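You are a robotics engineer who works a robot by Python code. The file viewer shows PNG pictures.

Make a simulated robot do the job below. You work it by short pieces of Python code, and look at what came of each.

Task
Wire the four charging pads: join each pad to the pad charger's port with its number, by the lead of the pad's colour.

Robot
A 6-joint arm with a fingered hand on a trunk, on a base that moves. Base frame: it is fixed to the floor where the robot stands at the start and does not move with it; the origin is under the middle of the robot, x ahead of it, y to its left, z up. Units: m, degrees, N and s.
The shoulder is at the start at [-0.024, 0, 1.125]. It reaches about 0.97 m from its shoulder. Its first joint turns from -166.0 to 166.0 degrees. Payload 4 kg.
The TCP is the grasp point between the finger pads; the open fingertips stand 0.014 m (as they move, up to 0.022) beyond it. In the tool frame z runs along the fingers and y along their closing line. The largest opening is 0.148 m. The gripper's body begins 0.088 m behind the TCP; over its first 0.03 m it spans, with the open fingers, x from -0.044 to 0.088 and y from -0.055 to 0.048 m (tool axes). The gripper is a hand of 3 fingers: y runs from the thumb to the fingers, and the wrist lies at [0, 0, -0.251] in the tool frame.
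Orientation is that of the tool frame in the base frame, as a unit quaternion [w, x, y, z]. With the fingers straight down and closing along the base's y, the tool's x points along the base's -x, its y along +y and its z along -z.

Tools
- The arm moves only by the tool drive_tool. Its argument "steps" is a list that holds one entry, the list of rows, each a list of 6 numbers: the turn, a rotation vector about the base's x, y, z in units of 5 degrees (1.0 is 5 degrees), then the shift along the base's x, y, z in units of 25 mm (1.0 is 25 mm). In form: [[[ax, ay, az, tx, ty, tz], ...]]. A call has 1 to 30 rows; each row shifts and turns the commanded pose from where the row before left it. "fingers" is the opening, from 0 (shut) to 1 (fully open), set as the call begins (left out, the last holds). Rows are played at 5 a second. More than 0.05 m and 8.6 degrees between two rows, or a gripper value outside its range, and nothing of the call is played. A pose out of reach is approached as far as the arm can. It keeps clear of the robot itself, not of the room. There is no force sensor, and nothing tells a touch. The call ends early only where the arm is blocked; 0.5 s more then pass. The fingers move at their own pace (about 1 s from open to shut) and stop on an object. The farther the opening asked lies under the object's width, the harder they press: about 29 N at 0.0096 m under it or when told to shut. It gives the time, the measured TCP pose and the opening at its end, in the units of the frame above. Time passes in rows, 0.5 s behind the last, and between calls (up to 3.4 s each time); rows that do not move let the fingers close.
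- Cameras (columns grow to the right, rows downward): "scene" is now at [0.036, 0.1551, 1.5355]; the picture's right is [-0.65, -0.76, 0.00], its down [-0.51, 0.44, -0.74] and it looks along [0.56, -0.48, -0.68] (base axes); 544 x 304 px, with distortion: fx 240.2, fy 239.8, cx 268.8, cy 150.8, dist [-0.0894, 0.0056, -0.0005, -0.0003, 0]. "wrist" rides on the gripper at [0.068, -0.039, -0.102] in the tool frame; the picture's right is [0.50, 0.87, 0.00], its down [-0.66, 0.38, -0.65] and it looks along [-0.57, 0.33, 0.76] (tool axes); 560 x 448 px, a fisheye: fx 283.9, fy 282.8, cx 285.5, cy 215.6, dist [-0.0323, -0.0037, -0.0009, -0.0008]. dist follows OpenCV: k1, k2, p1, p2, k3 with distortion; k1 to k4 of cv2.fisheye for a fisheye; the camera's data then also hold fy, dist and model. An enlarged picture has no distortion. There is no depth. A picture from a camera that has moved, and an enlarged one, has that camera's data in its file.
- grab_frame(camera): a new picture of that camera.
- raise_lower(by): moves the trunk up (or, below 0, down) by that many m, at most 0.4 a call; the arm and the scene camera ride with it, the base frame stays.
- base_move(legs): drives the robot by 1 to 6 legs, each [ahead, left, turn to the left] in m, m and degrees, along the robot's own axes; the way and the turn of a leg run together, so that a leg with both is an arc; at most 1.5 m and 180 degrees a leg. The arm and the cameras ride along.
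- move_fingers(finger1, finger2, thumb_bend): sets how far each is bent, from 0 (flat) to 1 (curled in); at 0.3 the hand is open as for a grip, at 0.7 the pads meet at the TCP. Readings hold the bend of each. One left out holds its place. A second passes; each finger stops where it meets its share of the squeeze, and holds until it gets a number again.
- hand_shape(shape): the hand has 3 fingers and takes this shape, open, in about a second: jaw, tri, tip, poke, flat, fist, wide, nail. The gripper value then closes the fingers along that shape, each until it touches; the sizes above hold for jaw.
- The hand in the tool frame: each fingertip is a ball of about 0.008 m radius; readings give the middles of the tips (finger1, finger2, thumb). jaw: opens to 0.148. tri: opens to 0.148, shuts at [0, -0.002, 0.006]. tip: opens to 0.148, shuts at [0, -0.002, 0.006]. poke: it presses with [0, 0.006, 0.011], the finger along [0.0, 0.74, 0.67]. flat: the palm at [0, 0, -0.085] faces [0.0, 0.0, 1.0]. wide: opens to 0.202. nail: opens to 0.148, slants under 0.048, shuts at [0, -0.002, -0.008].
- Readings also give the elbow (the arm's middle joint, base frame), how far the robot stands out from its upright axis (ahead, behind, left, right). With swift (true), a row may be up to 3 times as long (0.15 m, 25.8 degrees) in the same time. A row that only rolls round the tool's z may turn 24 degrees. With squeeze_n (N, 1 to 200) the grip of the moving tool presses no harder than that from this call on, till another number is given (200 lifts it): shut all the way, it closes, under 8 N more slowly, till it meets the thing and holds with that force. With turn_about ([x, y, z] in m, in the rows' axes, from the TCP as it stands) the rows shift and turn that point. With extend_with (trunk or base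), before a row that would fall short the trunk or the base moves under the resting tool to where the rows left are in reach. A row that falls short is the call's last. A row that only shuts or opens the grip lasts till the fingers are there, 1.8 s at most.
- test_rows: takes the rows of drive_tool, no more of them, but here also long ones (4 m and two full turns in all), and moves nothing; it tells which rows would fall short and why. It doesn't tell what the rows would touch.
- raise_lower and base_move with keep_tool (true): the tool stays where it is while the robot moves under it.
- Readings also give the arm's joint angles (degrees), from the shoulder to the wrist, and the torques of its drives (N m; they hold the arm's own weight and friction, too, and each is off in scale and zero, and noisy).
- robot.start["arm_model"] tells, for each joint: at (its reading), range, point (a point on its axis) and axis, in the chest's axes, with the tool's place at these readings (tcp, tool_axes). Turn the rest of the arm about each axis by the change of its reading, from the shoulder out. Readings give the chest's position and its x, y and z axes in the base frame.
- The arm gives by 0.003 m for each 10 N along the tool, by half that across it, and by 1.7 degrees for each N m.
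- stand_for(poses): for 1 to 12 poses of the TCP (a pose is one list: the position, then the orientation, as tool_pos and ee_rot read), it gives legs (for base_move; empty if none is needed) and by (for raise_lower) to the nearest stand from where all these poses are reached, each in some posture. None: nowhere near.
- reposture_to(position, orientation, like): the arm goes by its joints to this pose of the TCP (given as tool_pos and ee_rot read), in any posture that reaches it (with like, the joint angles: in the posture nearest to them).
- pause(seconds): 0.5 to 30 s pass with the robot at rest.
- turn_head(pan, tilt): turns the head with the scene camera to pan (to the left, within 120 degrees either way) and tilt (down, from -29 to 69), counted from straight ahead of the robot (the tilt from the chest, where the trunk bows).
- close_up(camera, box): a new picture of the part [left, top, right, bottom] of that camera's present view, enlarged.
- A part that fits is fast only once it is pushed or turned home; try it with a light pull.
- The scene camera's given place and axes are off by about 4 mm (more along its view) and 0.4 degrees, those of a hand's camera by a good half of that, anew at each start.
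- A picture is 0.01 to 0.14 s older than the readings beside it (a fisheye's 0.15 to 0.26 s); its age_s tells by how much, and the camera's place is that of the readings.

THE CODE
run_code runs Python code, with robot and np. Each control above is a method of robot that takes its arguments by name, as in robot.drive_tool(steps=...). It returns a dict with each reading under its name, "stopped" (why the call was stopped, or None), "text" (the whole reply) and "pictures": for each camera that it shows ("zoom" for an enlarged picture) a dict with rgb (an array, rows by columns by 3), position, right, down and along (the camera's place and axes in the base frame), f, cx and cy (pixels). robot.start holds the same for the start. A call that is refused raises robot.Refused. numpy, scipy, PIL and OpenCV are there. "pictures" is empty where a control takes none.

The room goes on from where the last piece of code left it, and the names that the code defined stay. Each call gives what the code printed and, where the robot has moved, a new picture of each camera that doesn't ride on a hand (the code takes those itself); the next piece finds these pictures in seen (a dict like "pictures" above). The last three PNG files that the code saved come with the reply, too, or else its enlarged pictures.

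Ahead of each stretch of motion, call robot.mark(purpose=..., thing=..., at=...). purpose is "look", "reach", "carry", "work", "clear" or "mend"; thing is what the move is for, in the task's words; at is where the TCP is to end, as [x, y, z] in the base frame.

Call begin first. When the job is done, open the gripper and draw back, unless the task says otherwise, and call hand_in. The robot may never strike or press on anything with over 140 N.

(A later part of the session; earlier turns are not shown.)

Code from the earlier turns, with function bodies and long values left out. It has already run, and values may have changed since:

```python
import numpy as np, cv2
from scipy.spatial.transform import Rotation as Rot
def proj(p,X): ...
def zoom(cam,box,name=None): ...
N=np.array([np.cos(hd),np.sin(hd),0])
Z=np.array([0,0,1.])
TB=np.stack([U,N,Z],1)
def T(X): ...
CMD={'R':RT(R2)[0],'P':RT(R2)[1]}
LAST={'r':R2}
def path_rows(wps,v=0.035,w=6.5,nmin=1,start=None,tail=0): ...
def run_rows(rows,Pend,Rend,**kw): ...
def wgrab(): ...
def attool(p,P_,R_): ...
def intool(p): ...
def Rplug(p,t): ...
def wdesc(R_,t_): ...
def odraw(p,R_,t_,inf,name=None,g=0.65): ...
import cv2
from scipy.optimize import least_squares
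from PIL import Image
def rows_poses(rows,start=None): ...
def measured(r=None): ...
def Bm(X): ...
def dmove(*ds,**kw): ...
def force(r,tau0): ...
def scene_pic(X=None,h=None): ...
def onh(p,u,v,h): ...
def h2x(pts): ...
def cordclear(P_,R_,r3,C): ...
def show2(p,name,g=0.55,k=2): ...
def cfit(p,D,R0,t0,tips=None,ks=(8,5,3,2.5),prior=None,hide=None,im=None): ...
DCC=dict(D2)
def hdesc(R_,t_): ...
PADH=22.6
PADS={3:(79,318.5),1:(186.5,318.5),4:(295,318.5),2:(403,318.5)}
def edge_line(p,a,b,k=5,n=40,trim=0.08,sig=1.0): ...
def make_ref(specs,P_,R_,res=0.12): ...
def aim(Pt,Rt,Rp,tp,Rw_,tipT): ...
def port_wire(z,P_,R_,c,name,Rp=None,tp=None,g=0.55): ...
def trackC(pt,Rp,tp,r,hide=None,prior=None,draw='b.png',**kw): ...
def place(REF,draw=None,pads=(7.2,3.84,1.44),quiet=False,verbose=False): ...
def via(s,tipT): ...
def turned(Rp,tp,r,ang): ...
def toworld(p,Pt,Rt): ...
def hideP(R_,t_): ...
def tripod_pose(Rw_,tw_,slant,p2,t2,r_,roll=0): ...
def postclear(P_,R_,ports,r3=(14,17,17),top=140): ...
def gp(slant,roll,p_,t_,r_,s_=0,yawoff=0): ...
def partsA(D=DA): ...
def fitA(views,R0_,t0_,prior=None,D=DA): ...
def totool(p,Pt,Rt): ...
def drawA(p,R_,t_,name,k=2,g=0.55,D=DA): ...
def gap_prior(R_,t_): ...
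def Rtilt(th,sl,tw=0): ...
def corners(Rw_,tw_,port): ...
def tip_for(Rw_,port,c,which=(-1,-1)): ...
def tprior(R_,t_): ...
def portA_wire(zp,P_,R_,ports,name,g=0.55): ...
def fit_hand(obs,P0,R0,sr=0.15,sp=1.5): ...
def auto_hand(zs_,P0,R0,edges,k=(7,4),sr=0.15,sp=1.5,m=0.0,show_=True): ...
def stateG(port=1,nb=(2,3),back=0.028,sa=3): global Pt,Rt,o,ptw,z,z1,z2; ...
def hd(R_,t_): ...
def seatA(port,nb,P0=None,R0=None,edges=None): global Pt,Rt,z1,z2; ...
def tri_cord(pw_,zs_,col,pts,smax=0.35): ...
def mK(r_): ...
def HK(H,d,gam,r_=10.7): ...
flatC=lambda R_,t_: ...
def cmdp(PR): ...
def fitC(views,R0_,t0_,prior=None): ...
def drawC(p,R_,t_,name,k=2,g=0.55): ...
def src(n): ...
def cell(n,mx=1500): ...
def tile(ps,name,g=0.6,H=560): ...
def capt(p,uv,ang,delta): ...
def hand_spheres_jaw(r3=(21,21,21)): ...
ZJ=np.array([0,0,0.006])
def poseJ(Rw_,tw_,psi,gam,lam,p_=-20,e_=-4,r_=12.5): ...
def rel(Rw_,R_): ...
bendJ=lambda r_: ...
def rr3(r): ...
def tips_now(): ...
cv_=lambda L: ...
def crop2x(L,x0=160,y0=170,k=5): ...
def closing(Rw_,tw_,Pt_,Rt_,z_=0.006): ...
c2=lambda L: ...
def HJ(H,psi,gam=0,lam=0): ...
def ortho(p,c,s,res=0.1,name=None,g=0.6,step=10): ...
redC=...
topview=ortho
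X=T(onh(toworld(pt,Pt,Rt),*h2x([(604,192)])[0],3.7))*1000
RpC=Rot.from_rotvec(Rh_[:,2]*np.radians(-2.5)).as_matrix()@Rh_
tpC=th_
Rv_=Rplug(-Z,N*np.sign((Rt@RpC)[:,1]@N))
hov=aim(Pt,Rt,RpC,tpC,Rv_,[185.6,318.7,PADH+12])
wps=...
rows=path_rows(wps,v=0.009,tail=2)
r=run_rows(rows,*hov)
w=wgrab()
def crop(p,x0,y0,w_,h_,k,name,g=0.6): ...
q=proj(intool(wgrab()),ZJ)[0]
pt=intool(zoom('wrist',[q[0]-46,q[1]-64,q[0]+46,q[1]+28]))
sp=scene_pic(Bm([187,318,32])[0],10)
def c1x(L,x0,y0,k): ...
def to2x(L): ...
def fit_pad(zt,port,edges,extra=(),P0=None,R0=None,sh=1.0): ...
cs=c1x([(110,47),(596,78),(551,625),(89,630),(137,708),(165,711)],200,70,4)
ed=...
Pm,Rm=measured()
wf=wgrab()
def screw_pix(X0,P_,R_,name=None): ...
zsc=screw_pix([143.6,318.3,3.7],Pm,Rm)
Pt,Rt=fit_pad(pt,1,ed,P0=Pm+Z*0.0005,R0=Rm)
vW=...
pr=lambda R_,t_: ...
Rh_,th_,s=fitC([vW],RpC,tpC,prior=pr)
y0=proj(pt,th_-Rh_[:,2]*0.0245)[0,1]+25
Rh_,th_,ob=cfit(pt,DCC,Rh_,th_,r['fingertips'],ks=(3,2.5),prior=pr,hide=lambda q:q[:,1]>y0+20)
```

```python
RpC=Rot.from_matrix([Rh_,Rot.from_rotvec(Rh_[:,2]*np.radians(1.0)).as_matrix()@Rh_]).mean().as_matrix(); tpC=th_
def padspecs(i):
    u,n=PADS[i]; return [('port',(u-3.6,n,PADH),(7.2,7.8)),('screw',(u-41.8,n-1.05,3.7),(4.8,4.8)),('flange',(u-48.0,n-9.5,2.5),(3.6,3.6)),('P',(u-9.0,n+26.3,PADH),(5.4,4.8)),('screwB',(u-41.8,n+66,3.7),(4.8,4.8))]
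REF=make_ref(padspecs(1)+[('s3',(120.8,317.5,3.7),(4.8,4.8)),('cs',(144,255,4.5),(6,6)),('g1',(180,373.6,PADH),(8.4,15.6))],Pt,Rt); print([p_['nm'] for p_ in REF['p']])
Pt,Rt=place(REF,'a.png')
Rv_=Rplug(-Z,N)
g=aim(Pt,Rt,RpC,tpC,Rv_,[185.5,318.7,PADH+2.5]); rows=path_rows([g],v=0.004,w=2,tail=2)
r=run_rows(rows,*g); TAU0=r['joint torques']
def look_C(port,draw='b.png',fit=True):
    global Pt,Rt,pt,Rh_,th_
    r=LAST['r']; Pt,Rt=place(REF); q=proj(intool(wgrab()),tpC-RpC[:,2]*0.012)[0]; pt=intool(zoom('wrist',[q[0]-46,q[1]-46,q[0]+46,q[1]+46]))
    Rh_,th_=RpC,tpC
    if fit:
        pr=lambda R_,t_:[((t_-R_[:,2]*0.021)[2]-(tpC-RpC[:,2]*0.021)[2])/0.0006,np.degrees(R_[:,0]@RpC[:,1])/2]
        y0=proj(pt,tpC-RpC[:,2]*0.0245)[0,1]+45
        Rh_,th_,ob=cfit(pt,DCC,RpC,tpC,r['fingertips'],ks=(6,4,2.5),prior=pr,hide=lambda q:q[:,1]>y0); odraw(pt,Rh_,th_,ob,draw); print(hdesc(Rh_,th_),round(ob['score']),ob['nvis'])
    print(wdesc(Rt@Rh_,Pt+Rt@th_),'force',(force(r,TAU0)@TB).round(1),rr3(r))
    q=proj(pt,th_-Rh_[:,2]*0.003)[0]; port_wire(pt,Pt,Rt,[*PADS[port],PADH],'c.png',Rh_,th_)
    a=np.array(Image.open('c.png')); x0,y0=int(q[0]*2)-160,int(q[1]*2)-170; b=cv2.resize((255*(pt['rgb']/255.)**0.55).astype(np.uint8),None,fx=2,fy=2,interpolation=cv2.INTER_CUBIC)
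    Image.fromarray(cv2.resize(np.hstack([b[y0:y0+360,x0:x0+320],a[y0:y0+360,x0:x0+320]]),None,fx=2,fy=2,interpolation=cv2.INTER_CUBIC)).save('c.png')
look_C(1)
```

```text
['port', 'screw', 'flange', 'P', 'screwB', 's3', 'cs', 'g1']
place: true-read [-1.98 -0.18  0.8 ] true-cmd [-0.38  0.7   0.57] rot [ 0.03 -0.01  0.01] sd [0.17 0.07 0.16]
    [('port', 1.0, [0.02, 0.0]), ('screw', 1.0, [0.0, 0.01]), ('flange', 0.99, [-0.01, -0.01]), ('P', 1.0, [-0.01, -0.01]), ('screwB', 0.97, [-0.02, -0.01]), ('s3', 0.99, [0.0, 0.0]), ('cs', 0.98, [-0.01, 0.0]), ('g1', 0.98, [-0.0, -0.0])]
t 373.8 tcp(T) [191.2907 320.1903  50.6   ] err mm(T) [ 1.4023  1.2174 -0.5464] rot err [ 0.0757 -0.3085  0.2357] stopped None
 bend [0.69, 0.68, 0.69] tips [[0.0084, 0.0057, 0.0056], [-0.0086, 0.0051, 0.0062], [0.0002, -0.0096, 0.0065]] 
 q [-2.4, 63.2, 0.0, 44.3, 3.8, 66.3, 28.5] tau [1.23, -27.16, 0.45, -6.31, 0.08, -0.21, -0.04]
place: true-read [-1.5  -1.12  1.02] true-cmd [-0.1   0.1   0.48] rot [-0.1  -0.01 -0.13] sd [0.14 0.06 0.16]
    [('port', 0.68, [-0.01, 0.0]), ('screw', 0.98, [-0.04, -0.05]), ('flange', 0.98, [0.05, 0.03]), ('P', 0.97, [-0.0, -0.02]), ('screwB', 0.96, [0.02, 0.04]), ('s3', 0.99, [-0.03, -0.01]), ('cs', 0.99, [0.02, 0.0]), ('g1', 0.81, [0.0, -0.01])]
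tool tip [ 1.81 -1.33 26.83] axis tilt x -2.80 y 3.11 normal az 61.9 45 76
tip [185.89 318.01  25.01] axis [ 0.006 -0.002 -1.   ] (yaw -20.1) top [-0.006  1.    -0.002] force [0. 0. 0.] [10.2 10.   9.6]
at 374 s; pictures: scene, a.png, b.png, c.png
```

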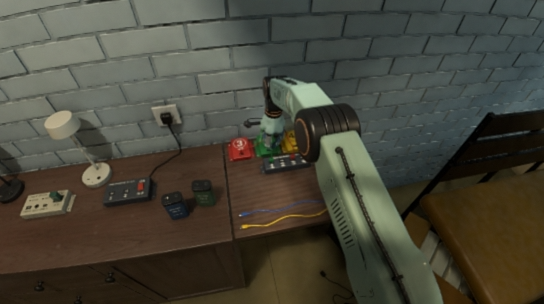

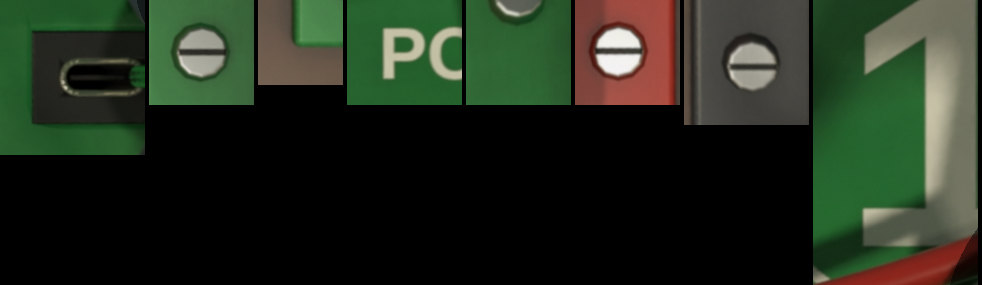

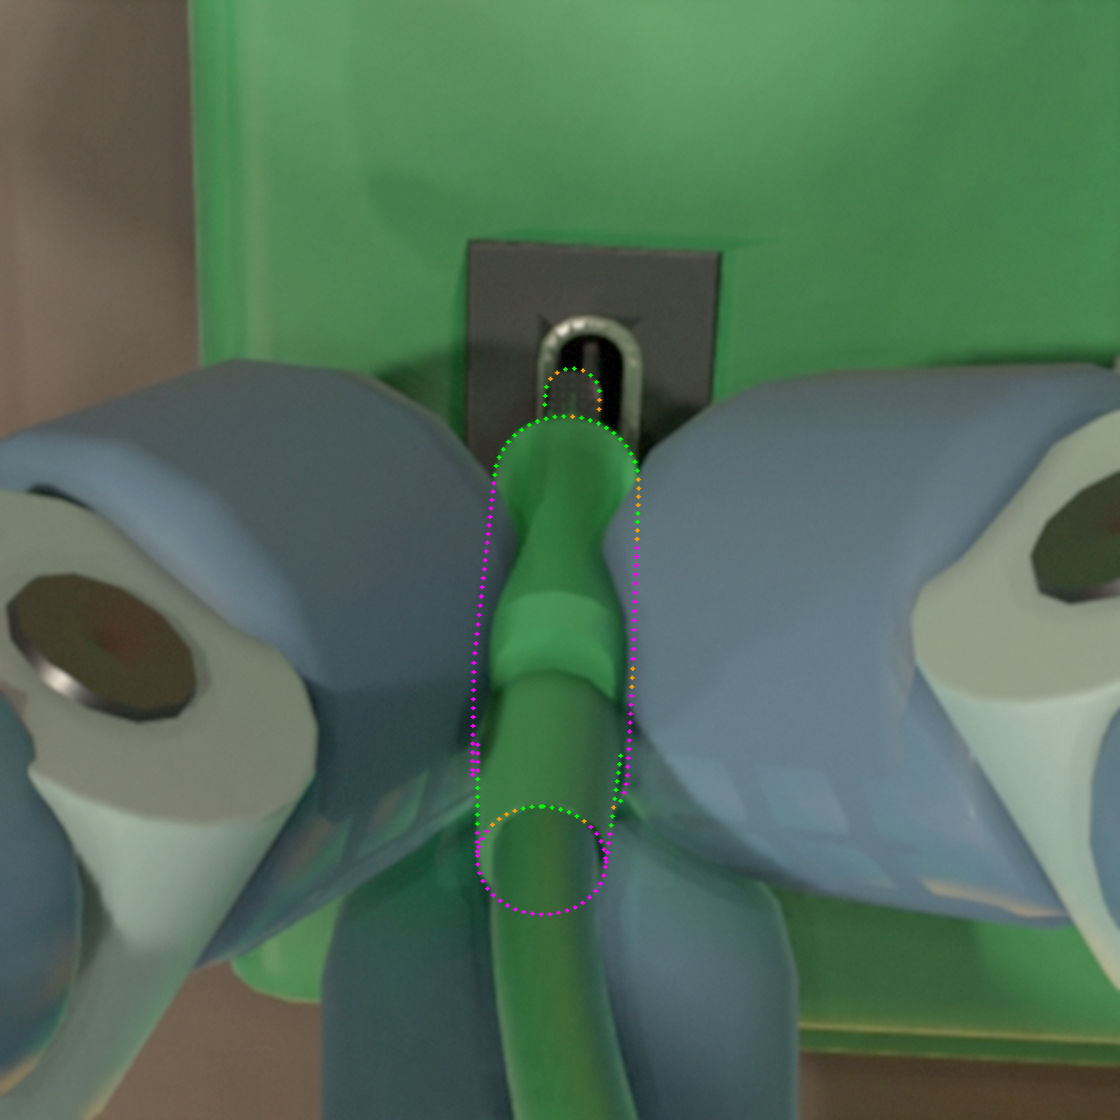

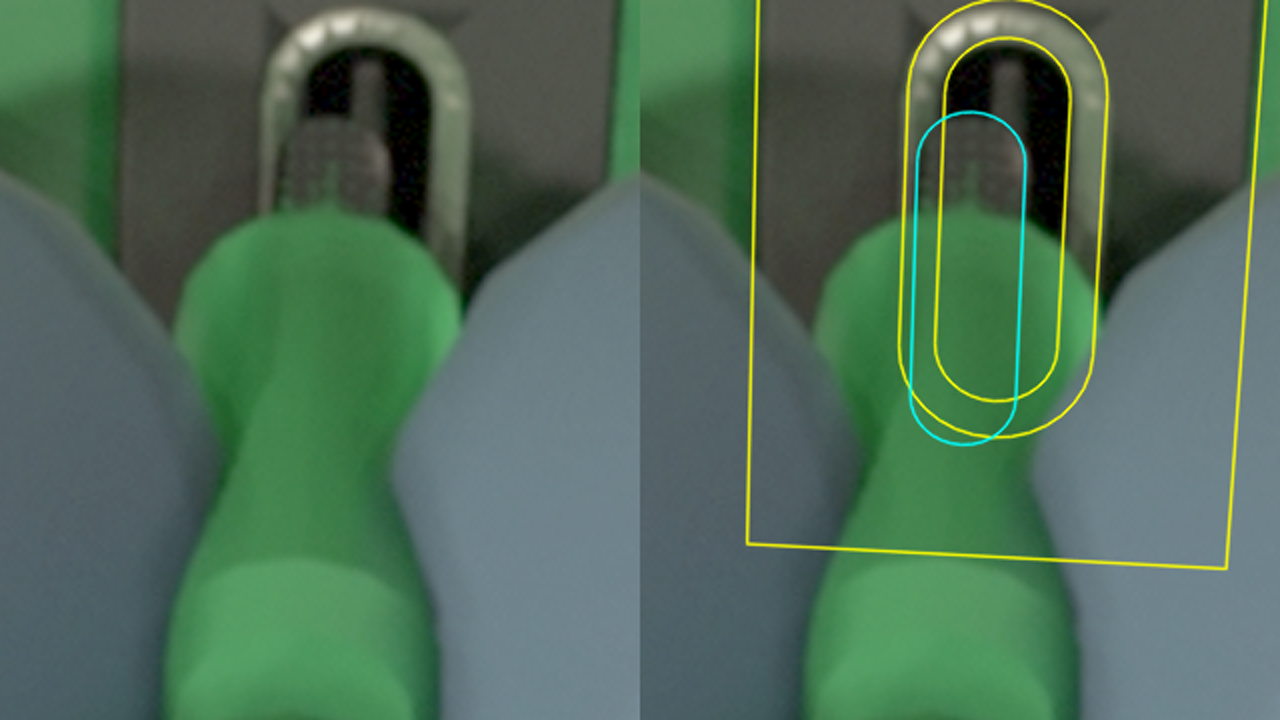

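```python
RpC,tpC=Rh_,th_
robot.mark(purpose='work',thing="green lead's small plug into pad 1",at=[float(x) for x in CMD['P']-Z*0.010])
r=dmove([-0.1,0.6,-0.7],[0,0.15,-1.0],tail=2); look_C(1)
```

```text
t 374.7 tcp(T) [192.3482 319.4679  49.6   ] err mm(T) [ 2.5597 -0.255   0.1536] rot err [ 0.0757 -0.3085  0.2357] stopped None
 bend [0.69, 0.68, 0.69] tips [[0.0084, 0.0057, 0.0056], [-0.0086, 0.0051, 0.0062], [0.0002, -0.0096, 0.0065]] 
 q [-2.4, 63.6, 0.0, 43.7, 3.8, 66.5, 28.5] tau [1.27, -27.25, 0.81, -6.26, 0.07, -0.23, -0.1]
place: true-read [-2.34  0.76  1.31] true-cmd [0.22 0.5  1.46] rot [-0.04  0.01 -0.15] sd [0.14 0.06 0.16]
    [('port', 0.68, [-0.01, 0.01]), ('screw', 0.99, [-0.03, -0.04]), ('flange', 0.98, [0.04, 0.01]), ('P', 0.95, [-0.04, -0.04]), ('screwB', 0.96, [0.02, 0.03]), ('s3', 0.99, [-0.02, -0.01]), ('cs', 0.99, [0.02, -0.01]), ('g1', 0.8, [0.03, 0.01])]
tool tip [ 1.8  -1.34 26.9 ] axis tilt x -2.63 y 2.98 normal az 62.1 44 75
tip [186.1  319.18  24.22] axis [ 0.002 -0.002 -1.   ] (yaw -43.4) top [-0.002  1.    -0.002] force [ 0.1 -0.   0.1] [10.2 10.   9.6]
at 375 s; pictures: scene, b.png, c.png
```

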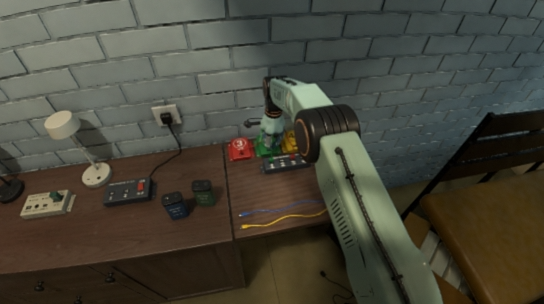

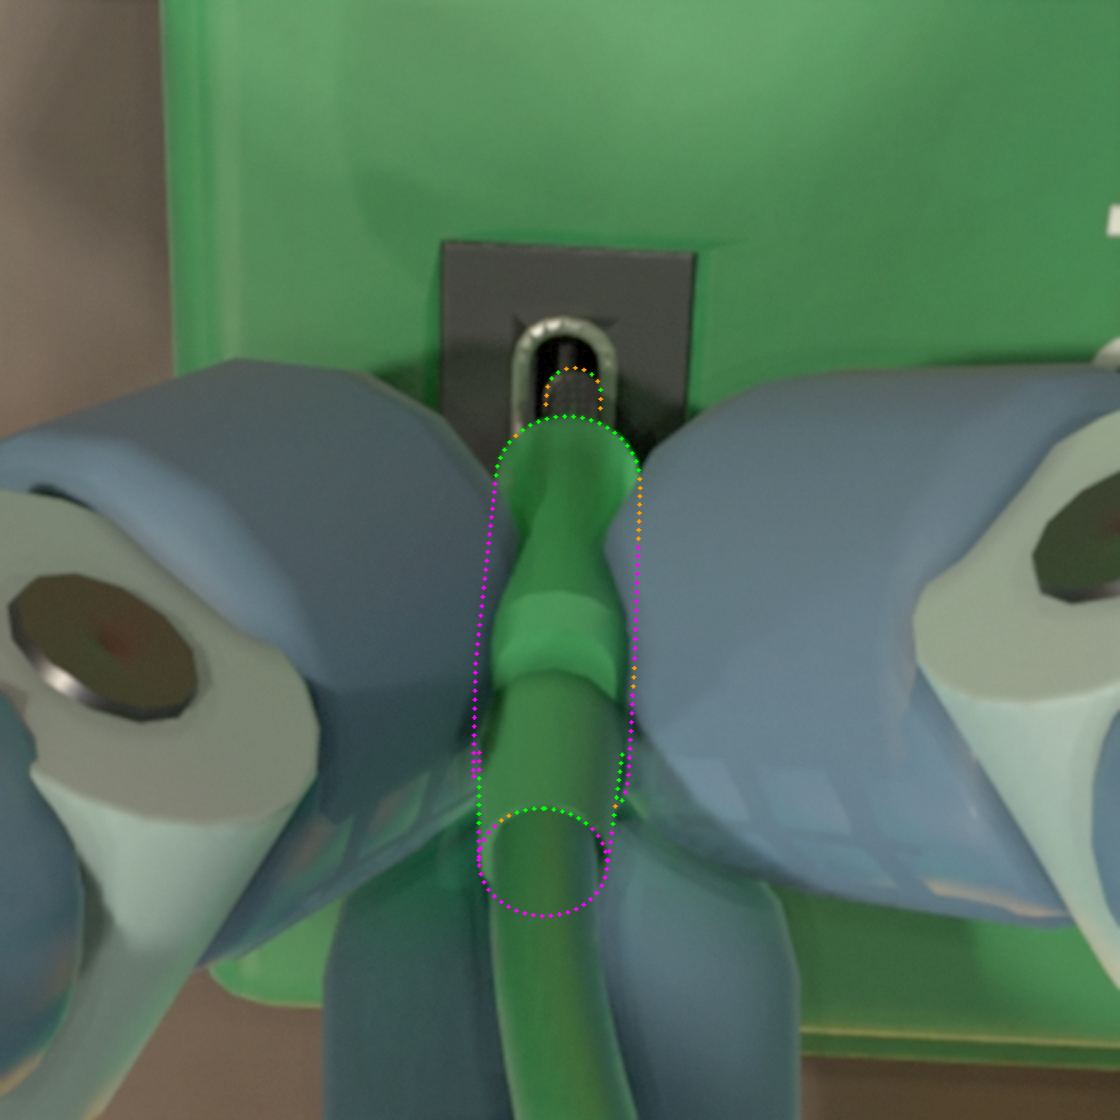

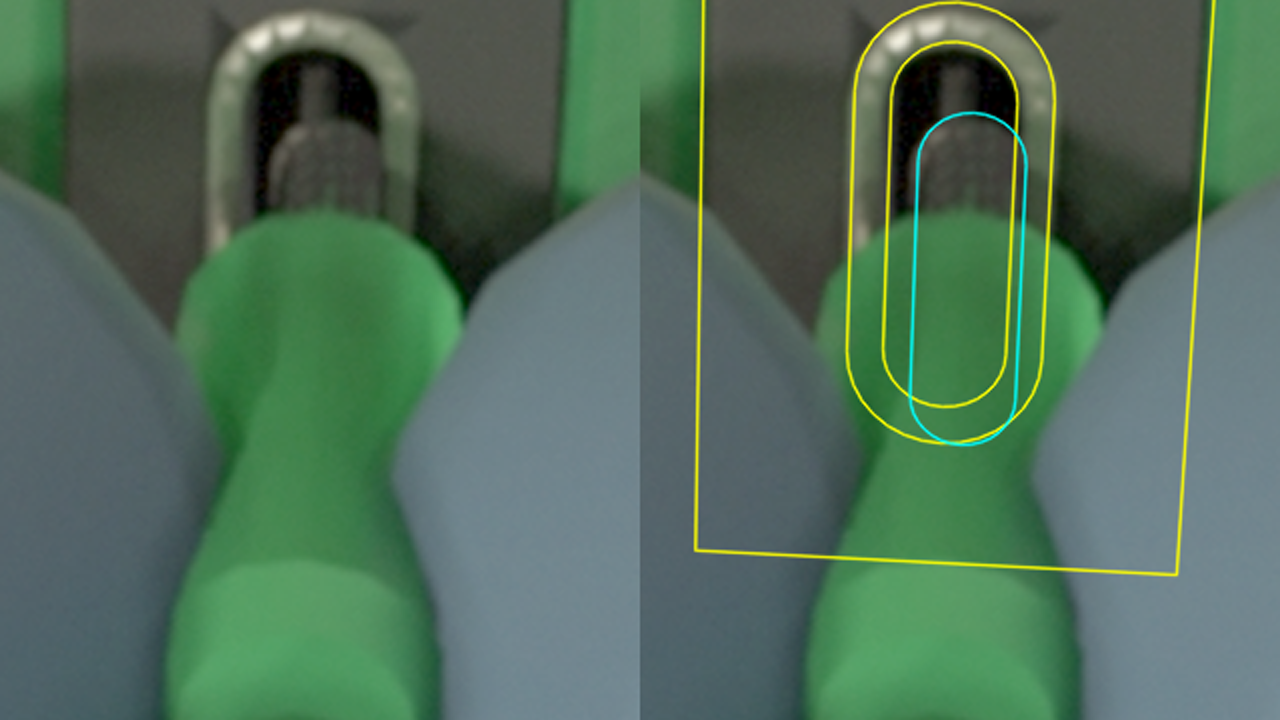

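```python
r=dmove([-0.3,-0.25,-1.0],[0,0,-1.2],[0,0,-1.2],tail=2); look_C(1)
```

```text
t 375.8 tcp(T) [190.544  321.9488  47.1   ] err mm(T) [1.0555 2.4759 1.0536] rot err [ 0.0757 -0.3085  0.2357] stopped None
 bend [0.69, 0.68, 0.69] tips [[0.0084, 0.0057, 0.0056], [-0.0086, 0.0051, 0.0062], [0.0002, -0.0096, 0.0065]] 
 q [-2.5, 63.9, 0.0, 43.7, 3.8, 66.2, 28.6] tau [1.14, -25.13, 0.45, -6.08, 0.04, -0.33, -0.1]
place: true-read [-1.77 -1.96  0.56] true-cmd [-0.71  0.51  1.61] rot [-0.08  0.01 -0.13] sd [0.14 0.09 0.17]
    [('screw', 0.99, [-0.02, -0.03]), ('flange', 0.99, [0.02, 0.02]), ('P', 0.94, [-0.04, -0.01]), ('screwB', 0.97, [-0.0, 0.03]), ('s3', 0.99, [-0.0, 0.0]), ('cs', 0.98, [0.02, 0.0]), ('g1', 0.7, [0.0, -0.0])]
tool tip [ 1.35 -1.26 26.92] axis tilt x -3.40 y 2.91 normal az 61.8 44 73
tip [185.3  318.78  20.93] axis [ 0.013 -0.01  -1.   ] (yaw -36.5) top [-0.008  1.    -0.01 ] force [0.5 0.2 2.1] [10.2 10.   9.6]
at 376 s; pictures: scene, b.png, c.png
```

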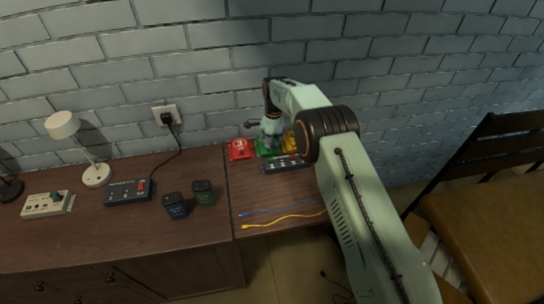

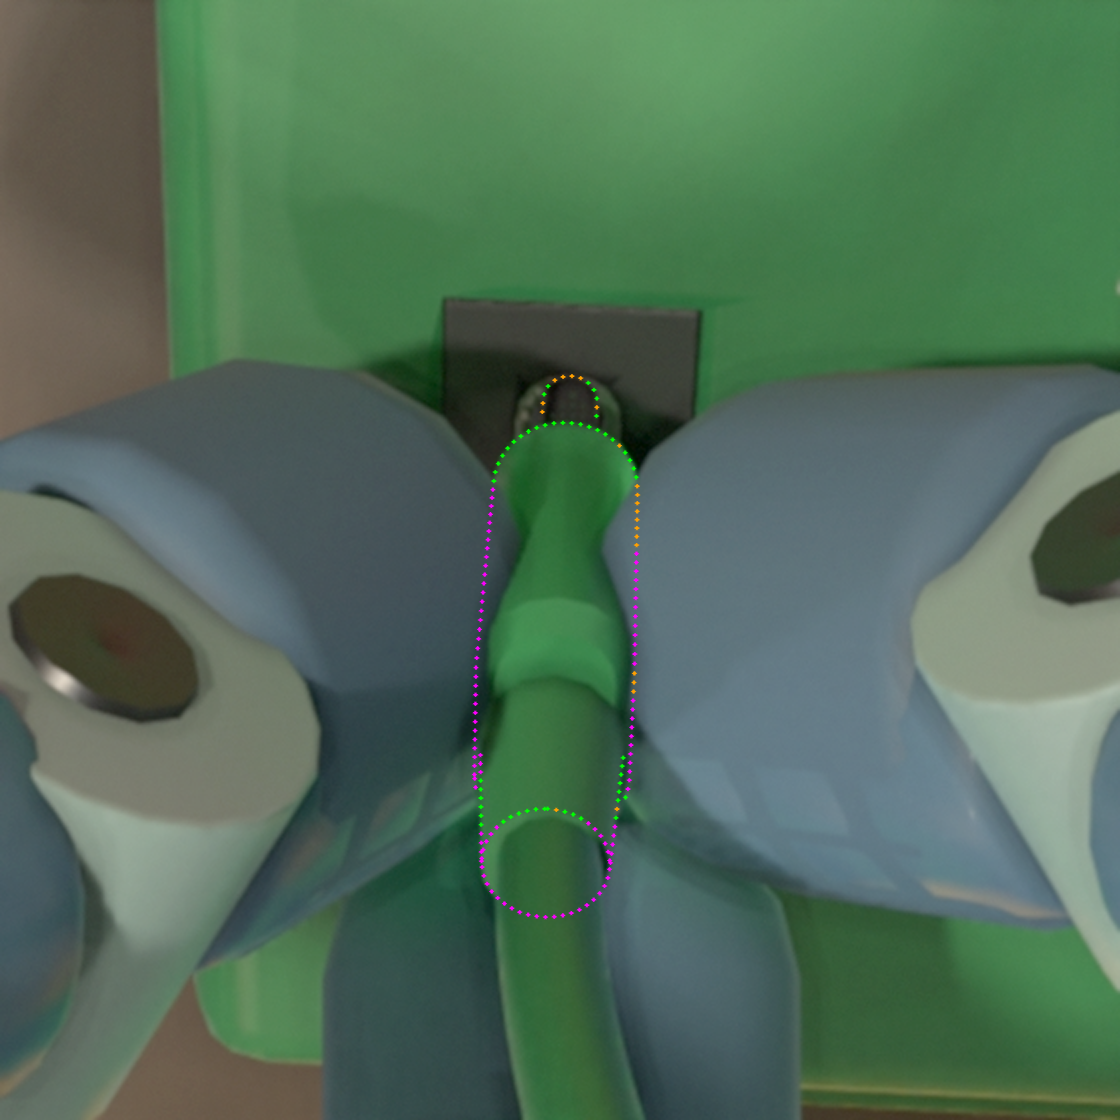

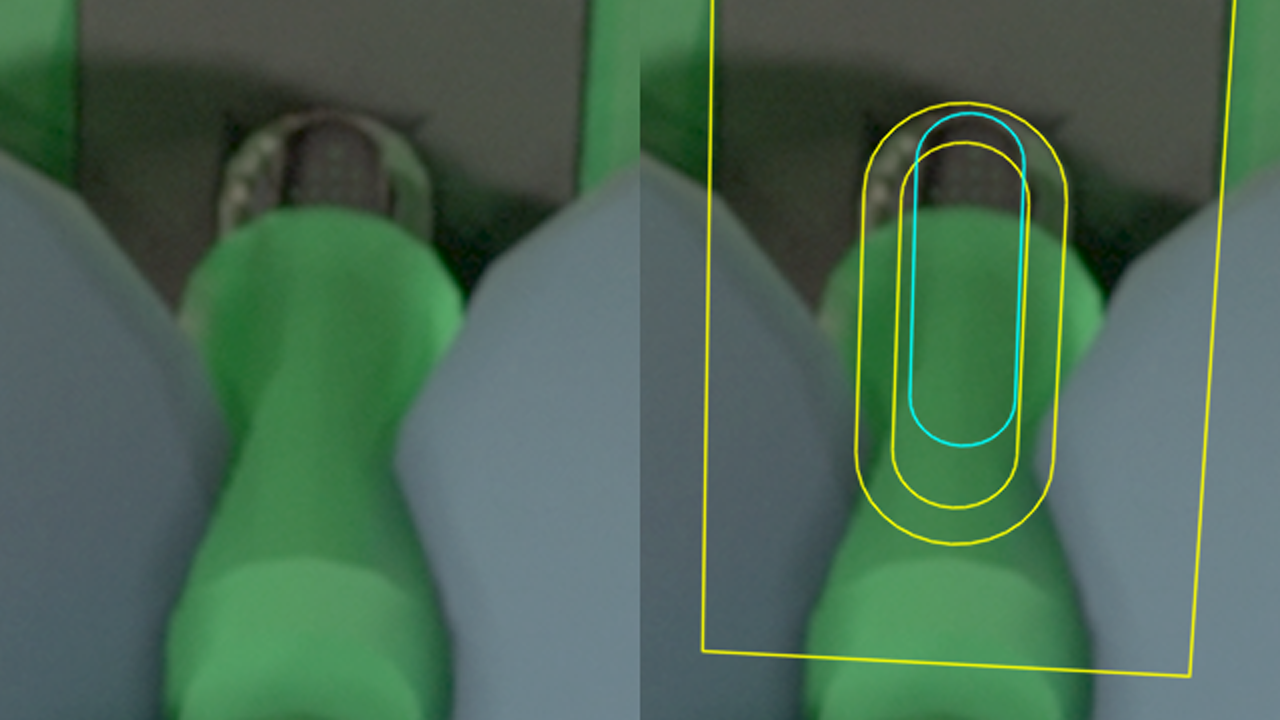

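```python
d_=(th_-pt['position']); d_/=np.linalg.norm(d_); RpC,tpC=Rh_,th_-d_*0.0015
r=dmove([0.7,0,0.2],[0.7,-0.1,0],[0.2,0,-0.6],[0,0,-0.6],tail=2); look_C(1)
```

```text
t 377.1 tcp(T) [192.1965 320.9901  46.7   ] err mm(T) [1.108  1.6171 1.6536] rot err [ 0.1398 -0.4007 -0.0212] stopped None
 bend [0.69, 0.68, 0.69] tips [[0.0084, 0.0057, 0.0056], [-0.0086, 0.0051, 0.0062], [0.0002, -0.0096, 0.0065]] 
 q [-2.4, 63.7, 0.0, 44.1, 3.9, 65.9, 28.4] tau [1.49, -24.38, 0.62, -5.95, 0.01, -0.1, -0.05]
place: true-read [-1.49 -1.83  0.2 ] true-cmd [-0.38 -0.21  1.86] rot [-0.12 -0.01  0.1 ] sd [0.14 0.09 0.17]
    [('screw', 1.0, [-0.01, -0.01]), ('flange', 0.98, [0.03, 0.03]), ('P', 0.96, [-0.01, -0.03]), ('screwB', 0.96, [0.02, 0.02]), ('s3', 0.99, [-0.02, -0.0]), ('cs', 0.99, [-0.01, 0.0]), ('g1', 0.65, [-0.01, -0.0])]
tool tip [ 2.01 -1.4  25.59] axis tilt x -3.58 y 3.61 normal az 62.4 23 88
tip [186.71 318.18  21.53] axis [ 0.023  0.    -1.   ] (yaw 0.2) top [0.004 1.    0.   ] force [-0.2 -0.4  2. ] [10.2 10.   9.6]
at 377 s; pictures: scene, b.png, c.png
```

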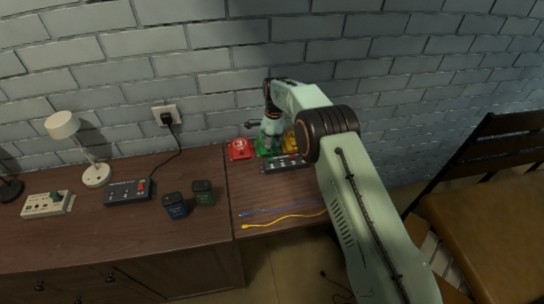

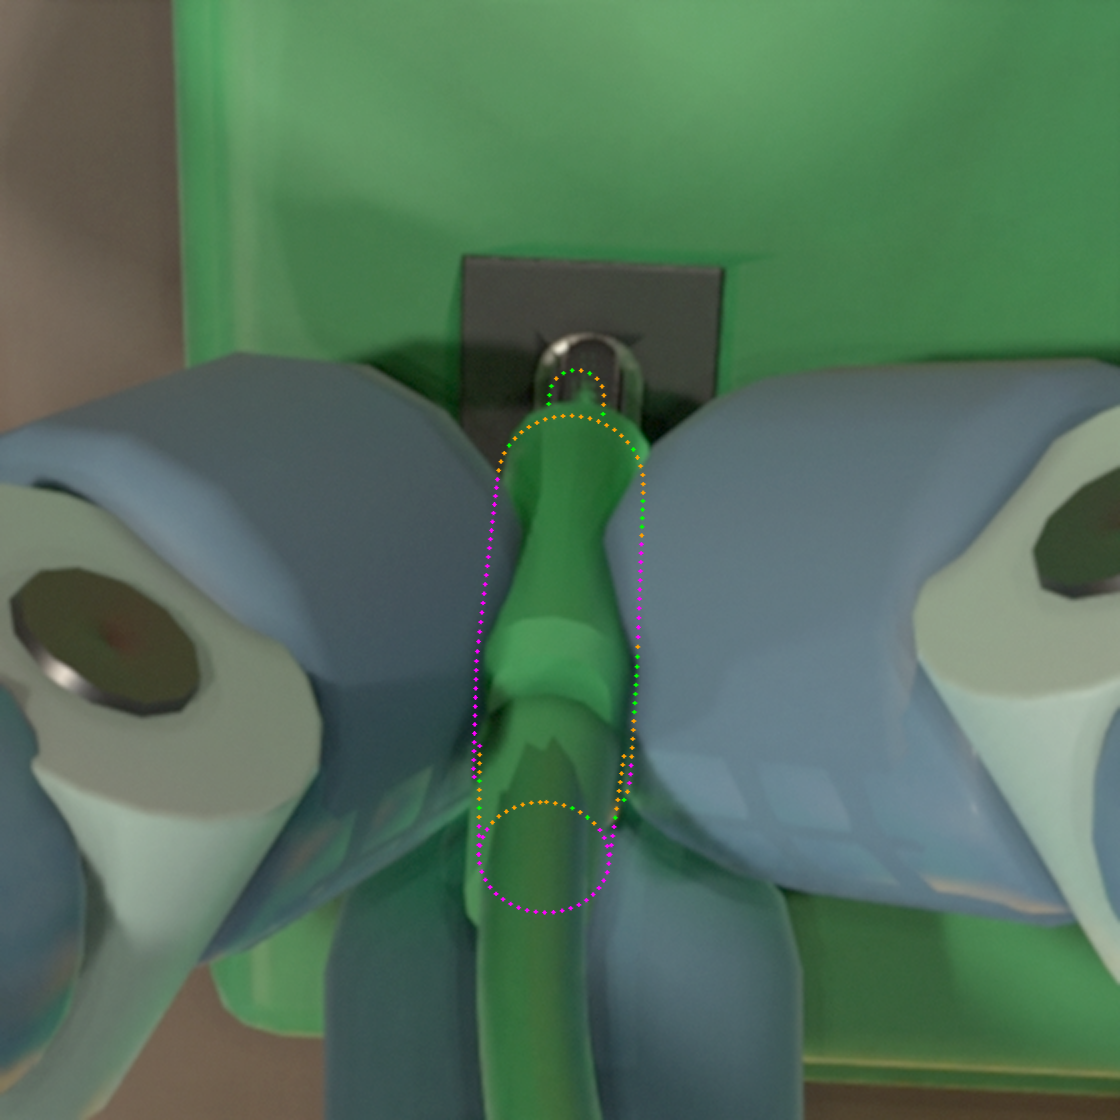

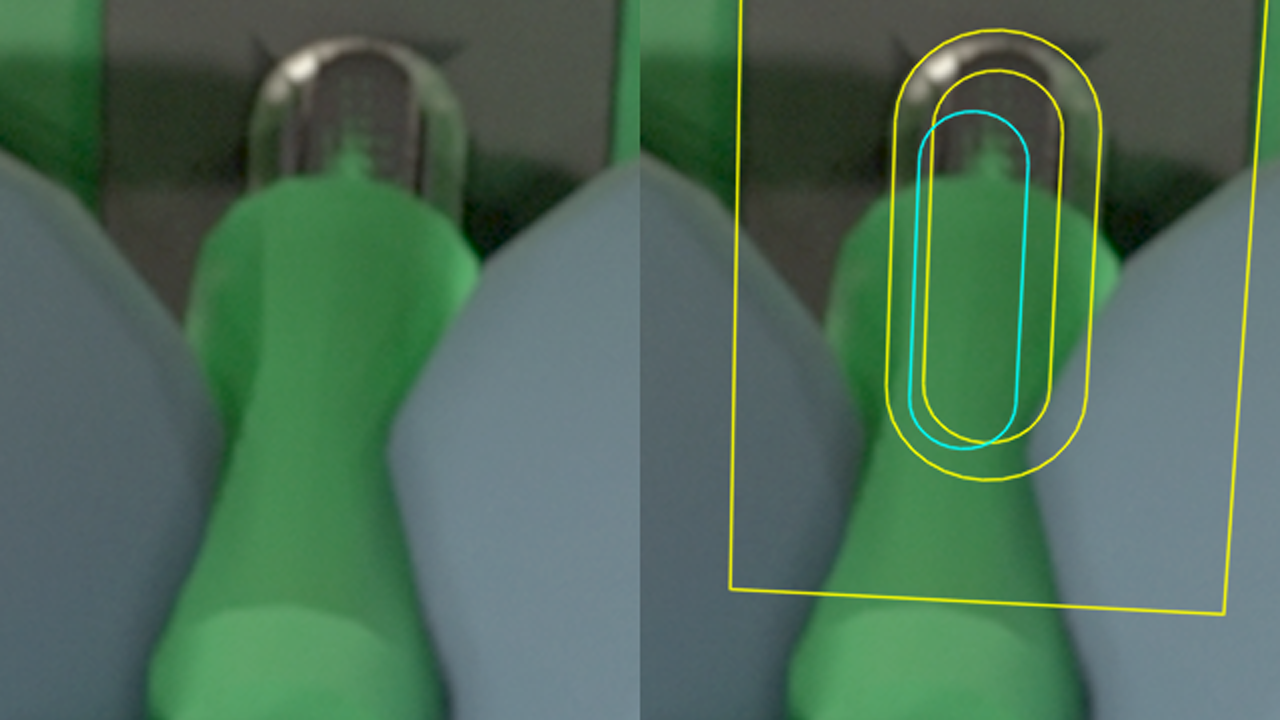

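```python
robot.mark(purpose='mend',thing="green lead's small plug: off the port's lead-in",at=[float(x) for x in CMD['P']+Z*0.003])
r=dmove([0,0.1,1.5],[0,0.1,1.3],tail=2)
def look_C(port,draw='b.png',search=False,**kw):
    global Pt,Rt,pt,Rh_,th_
    r=LAST['r']; Pt,Rt=place(REF,quiet=True); q=proj(intool(wgrab()),tpC-RpC[:,2]*0.012)[0]; pt=intool(zoom('wrist',[q[0]-46,q[1]-46,q[0]+46,q[1]+46]))
    pr=lambda R_,t_:[((t_-R_[:,2]*0.020)[2]-(tpC-RpC[:,2]*0.020)[2])/0.0004,np.degrees(R_[:,0]@RpC[:,1])/2]
    y0=proj(pt,tpC-RpC[:,2]*0.0245)[0,1]+45; hide=lambda q:q[:,1]>y0
    L=trackC(pt,RpC,tpC,r,hide,pr,draw,sa=kw.get('sa',(1.5,4,1)),st=kw.get('st',(0.5,0.3,0.3)),n=3000,keep=5); Rh_,th_=L[0][:2]
    print('true-cmd',((Pt-CMD['P'])@TB*1000).round(2),wdesc(Rt@Rh_,Pt+Rt@th_),'force',(force(r,TAU0)@TB).round(1),rr3(r))
    q=proj(pt,th_-Rh_[:,2]*0.003)[0]; port_wire(pt,Pt,Rt,[PADS[port][0]+0.15,PADS[port][1],PADH],'c.png',Rh_,th_)
    a=np.array(Image.open('c.png')); x0,y0=int(q[0]*2)-160,int(q[1]*2)-190; b=cv2.resize((255*(pt['rgb']/255.)**0.55).astype(np.uint8),None,fx=2,fy=2,interpolation=cv2.INTER_CUBIC)
    Image.fromarray(cv2.resize(np.hstack([b[y0:y0+360,x0:x0+320],a[y0:y0+360,x0:x0+320]]),None,fx=2,fy=2,interpolation=cv2.INTER_CUBIC)).save('c.png')
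look_C(1)
```

```text
t 378.0 tcp(T) [191.6946 319.8955  46.    ] err mm(T) [ 0.6061  0.3226 -1.8464] rot err [-0.0017 -0.2242  0.0873] stopped None
 bend [0.69, 0.68, 0.69] tips [[0.0084, 0.0057, 0.0056], [-0.0086, 0.0051, 0.0062], [0.0002, -0.0096, 0.0065]] 
 q [-2.4, 63.5, 0.0, 44.3, 3.8, 66.0, 28.5] tau [1.7, -26.81, 0.4, -6.74, -0.02, -0.1, -0.06]
   tool tip [ 3.83 -1.58 25.71] axis tilt x 1.34 y 3.42 normal az 63.0 43 72
   tool tip [ 3.83 -1.58 25.71] axis tilt x 1.34 y 3.42 normal az 63.0 43 72
   tool tip [ 3.84 -1.59 25.71] axis tilt x 1.35 y 3.41 normal az 63.0 43 73
true-cmd [-0.84 -0.43 -0.08] tip [184.46 318.81  22.38] axis [-0.057  0.036 -0.998] (yaw 148.1) top [0.016 0.999 0.035] force [-0.1 -0.7 -0.9] [10.2 10.   9.6]
at 378 s; pictures: scene, b.png, c.png
```

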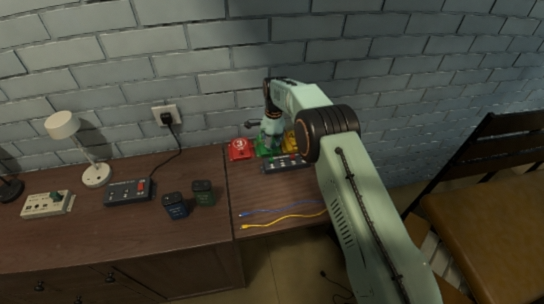

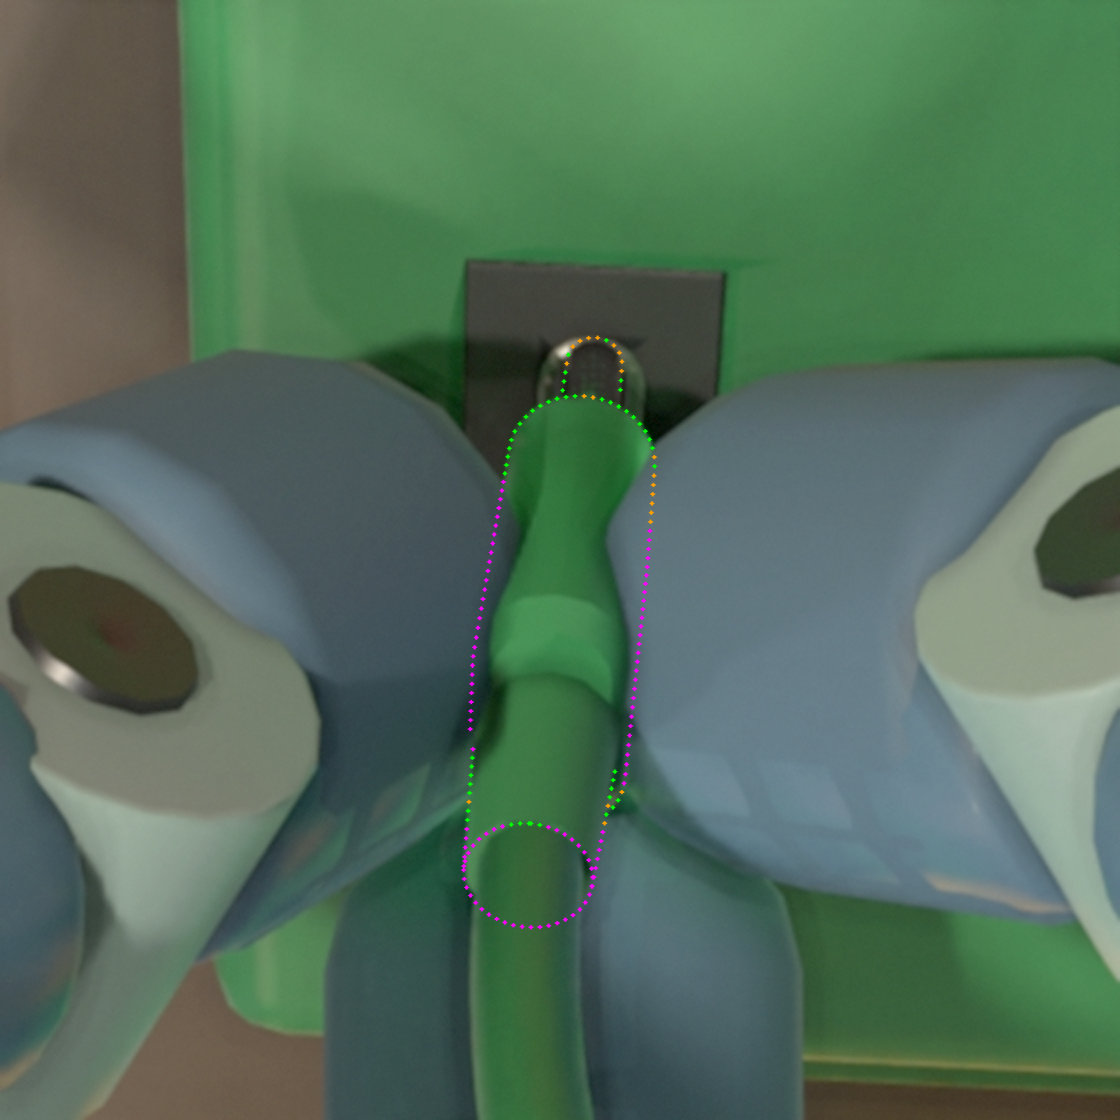

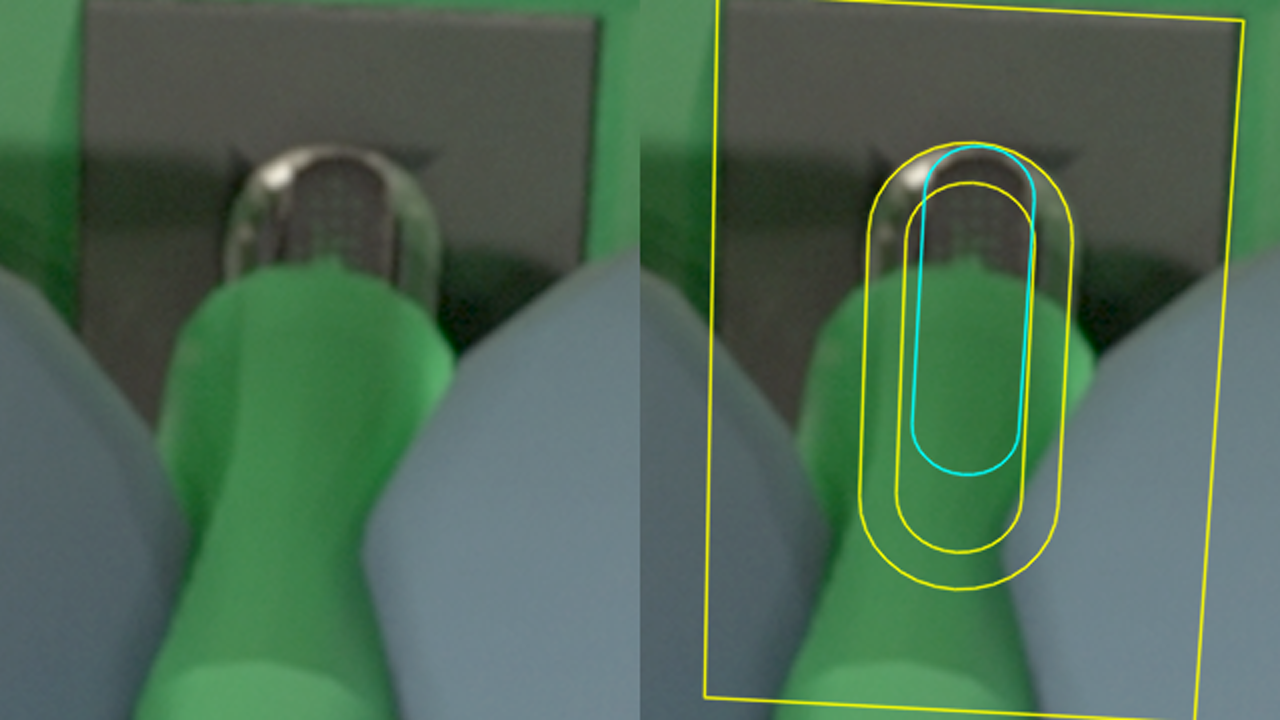

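```python
RpC,tpC=Rh_,th_
r=dmove([0,0.2,0.9],[0.3,0.2,0.8],tail=2); look_C(1)
```

```text
t 378.9 tcp(T) [192.526  320.2543  49.    ] err mm(T) [ 1.1375  0.2813 -0.5464] rot err [ 0.1441 -0.4007  0.0845] stopped None
 bend [0.69, 0.68, 0.69] tips [[0.0084, 0.0057, 0.0056], [-0.0086, 0.0051, 0.0062], [0.0002, -0.0096, 0.0065]] 
 q [-2.4, 63.6, 0.0, 43.8, 3.8, 66.4, 28.5] tau [1.41, -26.41, 0.77, -6.79, 0.06, -0.17, -0.09]
   tool tip [ 2.25 -1.52 25.76] axis tilt x -2.74 y 3.40 normal az 63.5 47 88
   tool tip [ 2.25 -1.52 25.76] axis tilt x -2.76 y 3.39 normal az 63.5 47 88
   tool tip [ 2.25 -1.53 25.75] axis tilt x -2.76 y 3.38 normal az 63.9 47 88
true-cmd [-1.21  0.06  0.72] tip [185.9  319.06  24.73] axis [ 0.009  0.004 -1.   ] (yaw 24.6) top [0.024 1.    0.004] force [ 0.1 -0.2 -0.5] [10.2 10.   9.6]
at 379 s; pictures: scene, b.png, c.png
```

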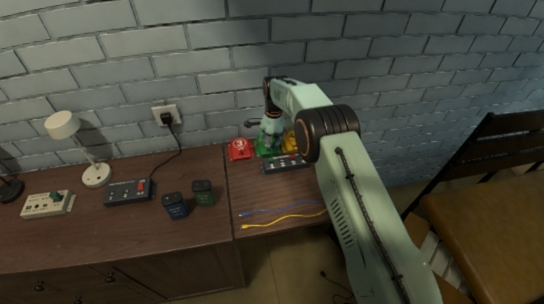

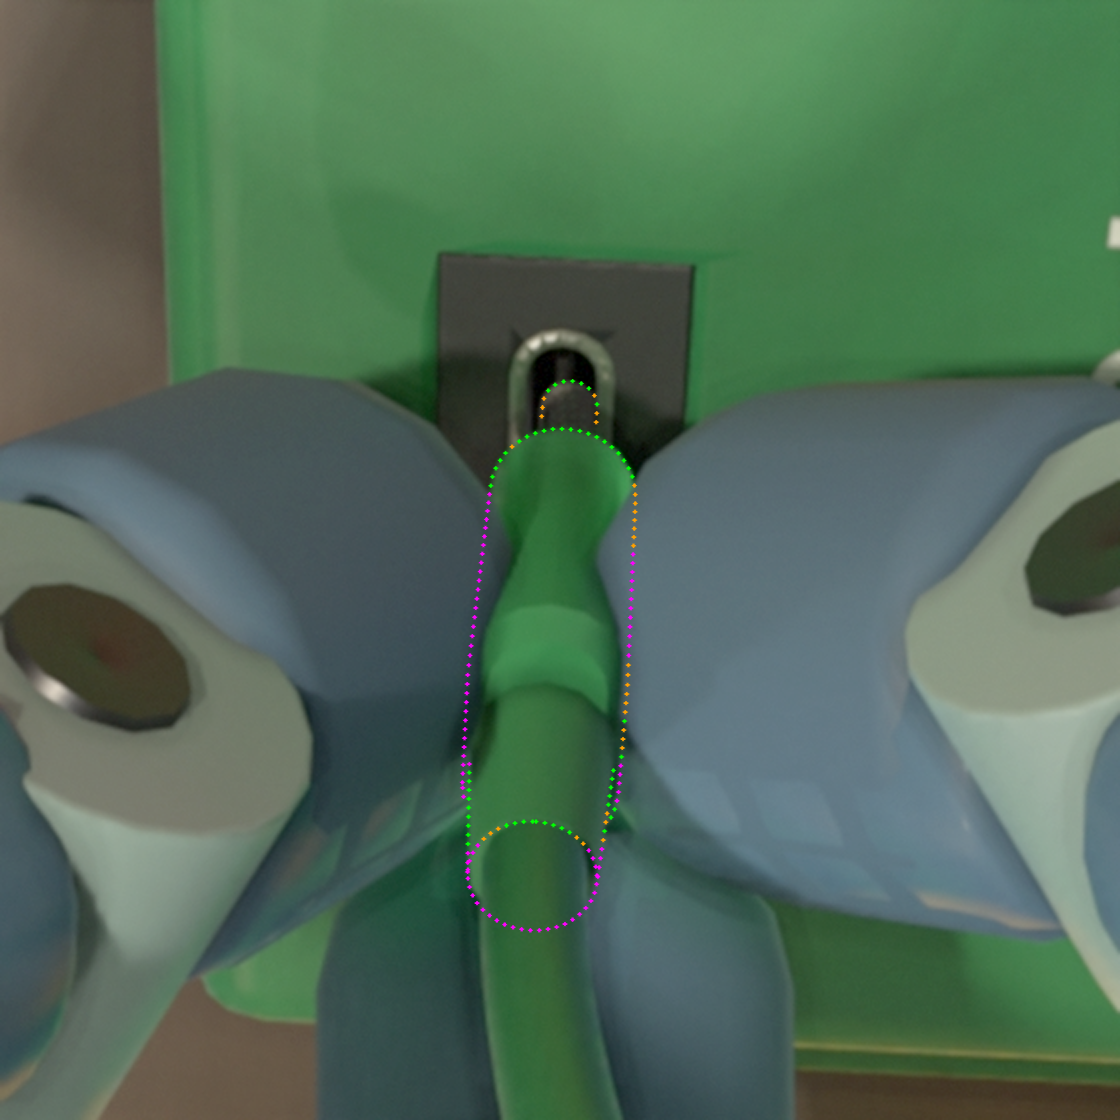

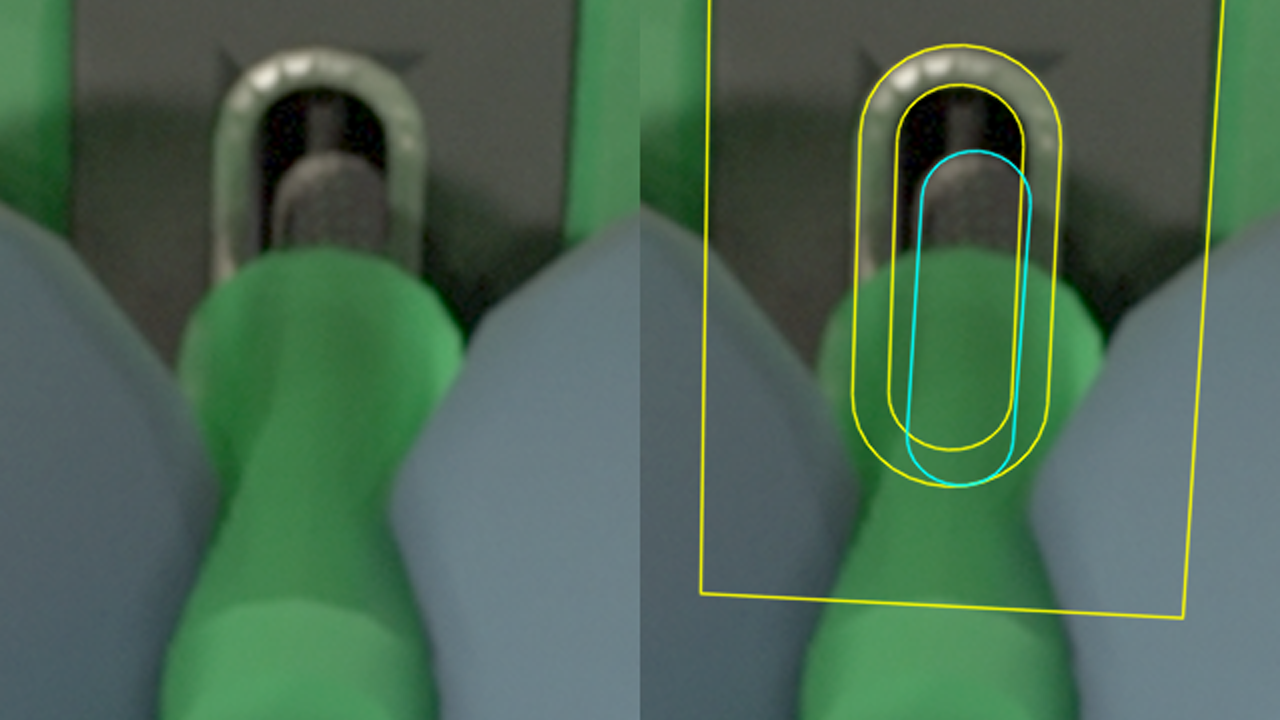

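```python
RpC,tpC=Rh_,th_
robot.mark(purpose='work',thing="green lead's small plug into pad 1",at=[float(x) for x in CMD['P']-Z*0.010])
r=dmove([-0.1,-0.5,-1.1],[0,0,-1.2],tail=2); look_C(1)
```

```text
t 379.8 tcp(T) [192.5687 319.4308  46.2   ] err mm(T) [ 1.2802 -0.0422 -1.0464] rot err [ 0.1441 -0.4007  0.0845] stopped None
 bend [0.69, 0.68, 0.69] tips [[0.0081, 0.0059, 0.0058], [-0.0086, 0.0051, 0.0062], [0.0002, -0.0096, 0.0065]] 
 q [-2.3, 63.4, 0.0, 44.5, 3.8, 65.9, 28.4] tau [1.1, -25.76, 0.24, -6.46, 0.08, -0.13, -0.06]
   tool tip [ 2.29 -0.59 25.71] axis tilt x -1.96 y 5.88 normal az 63.8 47 75
   tool tip [ 2.29 -0.58 25.72] axis tilt x -1.95 y 5.89 normal az 63.8 47 75
   tool tip [ 2.29 -0.59 25.71] axis tilt x -1.96 y 5.88 normal az 63.8 47 75
true-cmd [-0.39 -0.7   1.07] tip [187.02 318.64  22.78] axis [ 0.016  0.048 -0.999] (yaw 71.3) top [0.032 0.998 0.049] force [-0.2  0.1  0.4] [10.  10.   9.6]
at 386 s; pictures: scene, b.png, c.png
```

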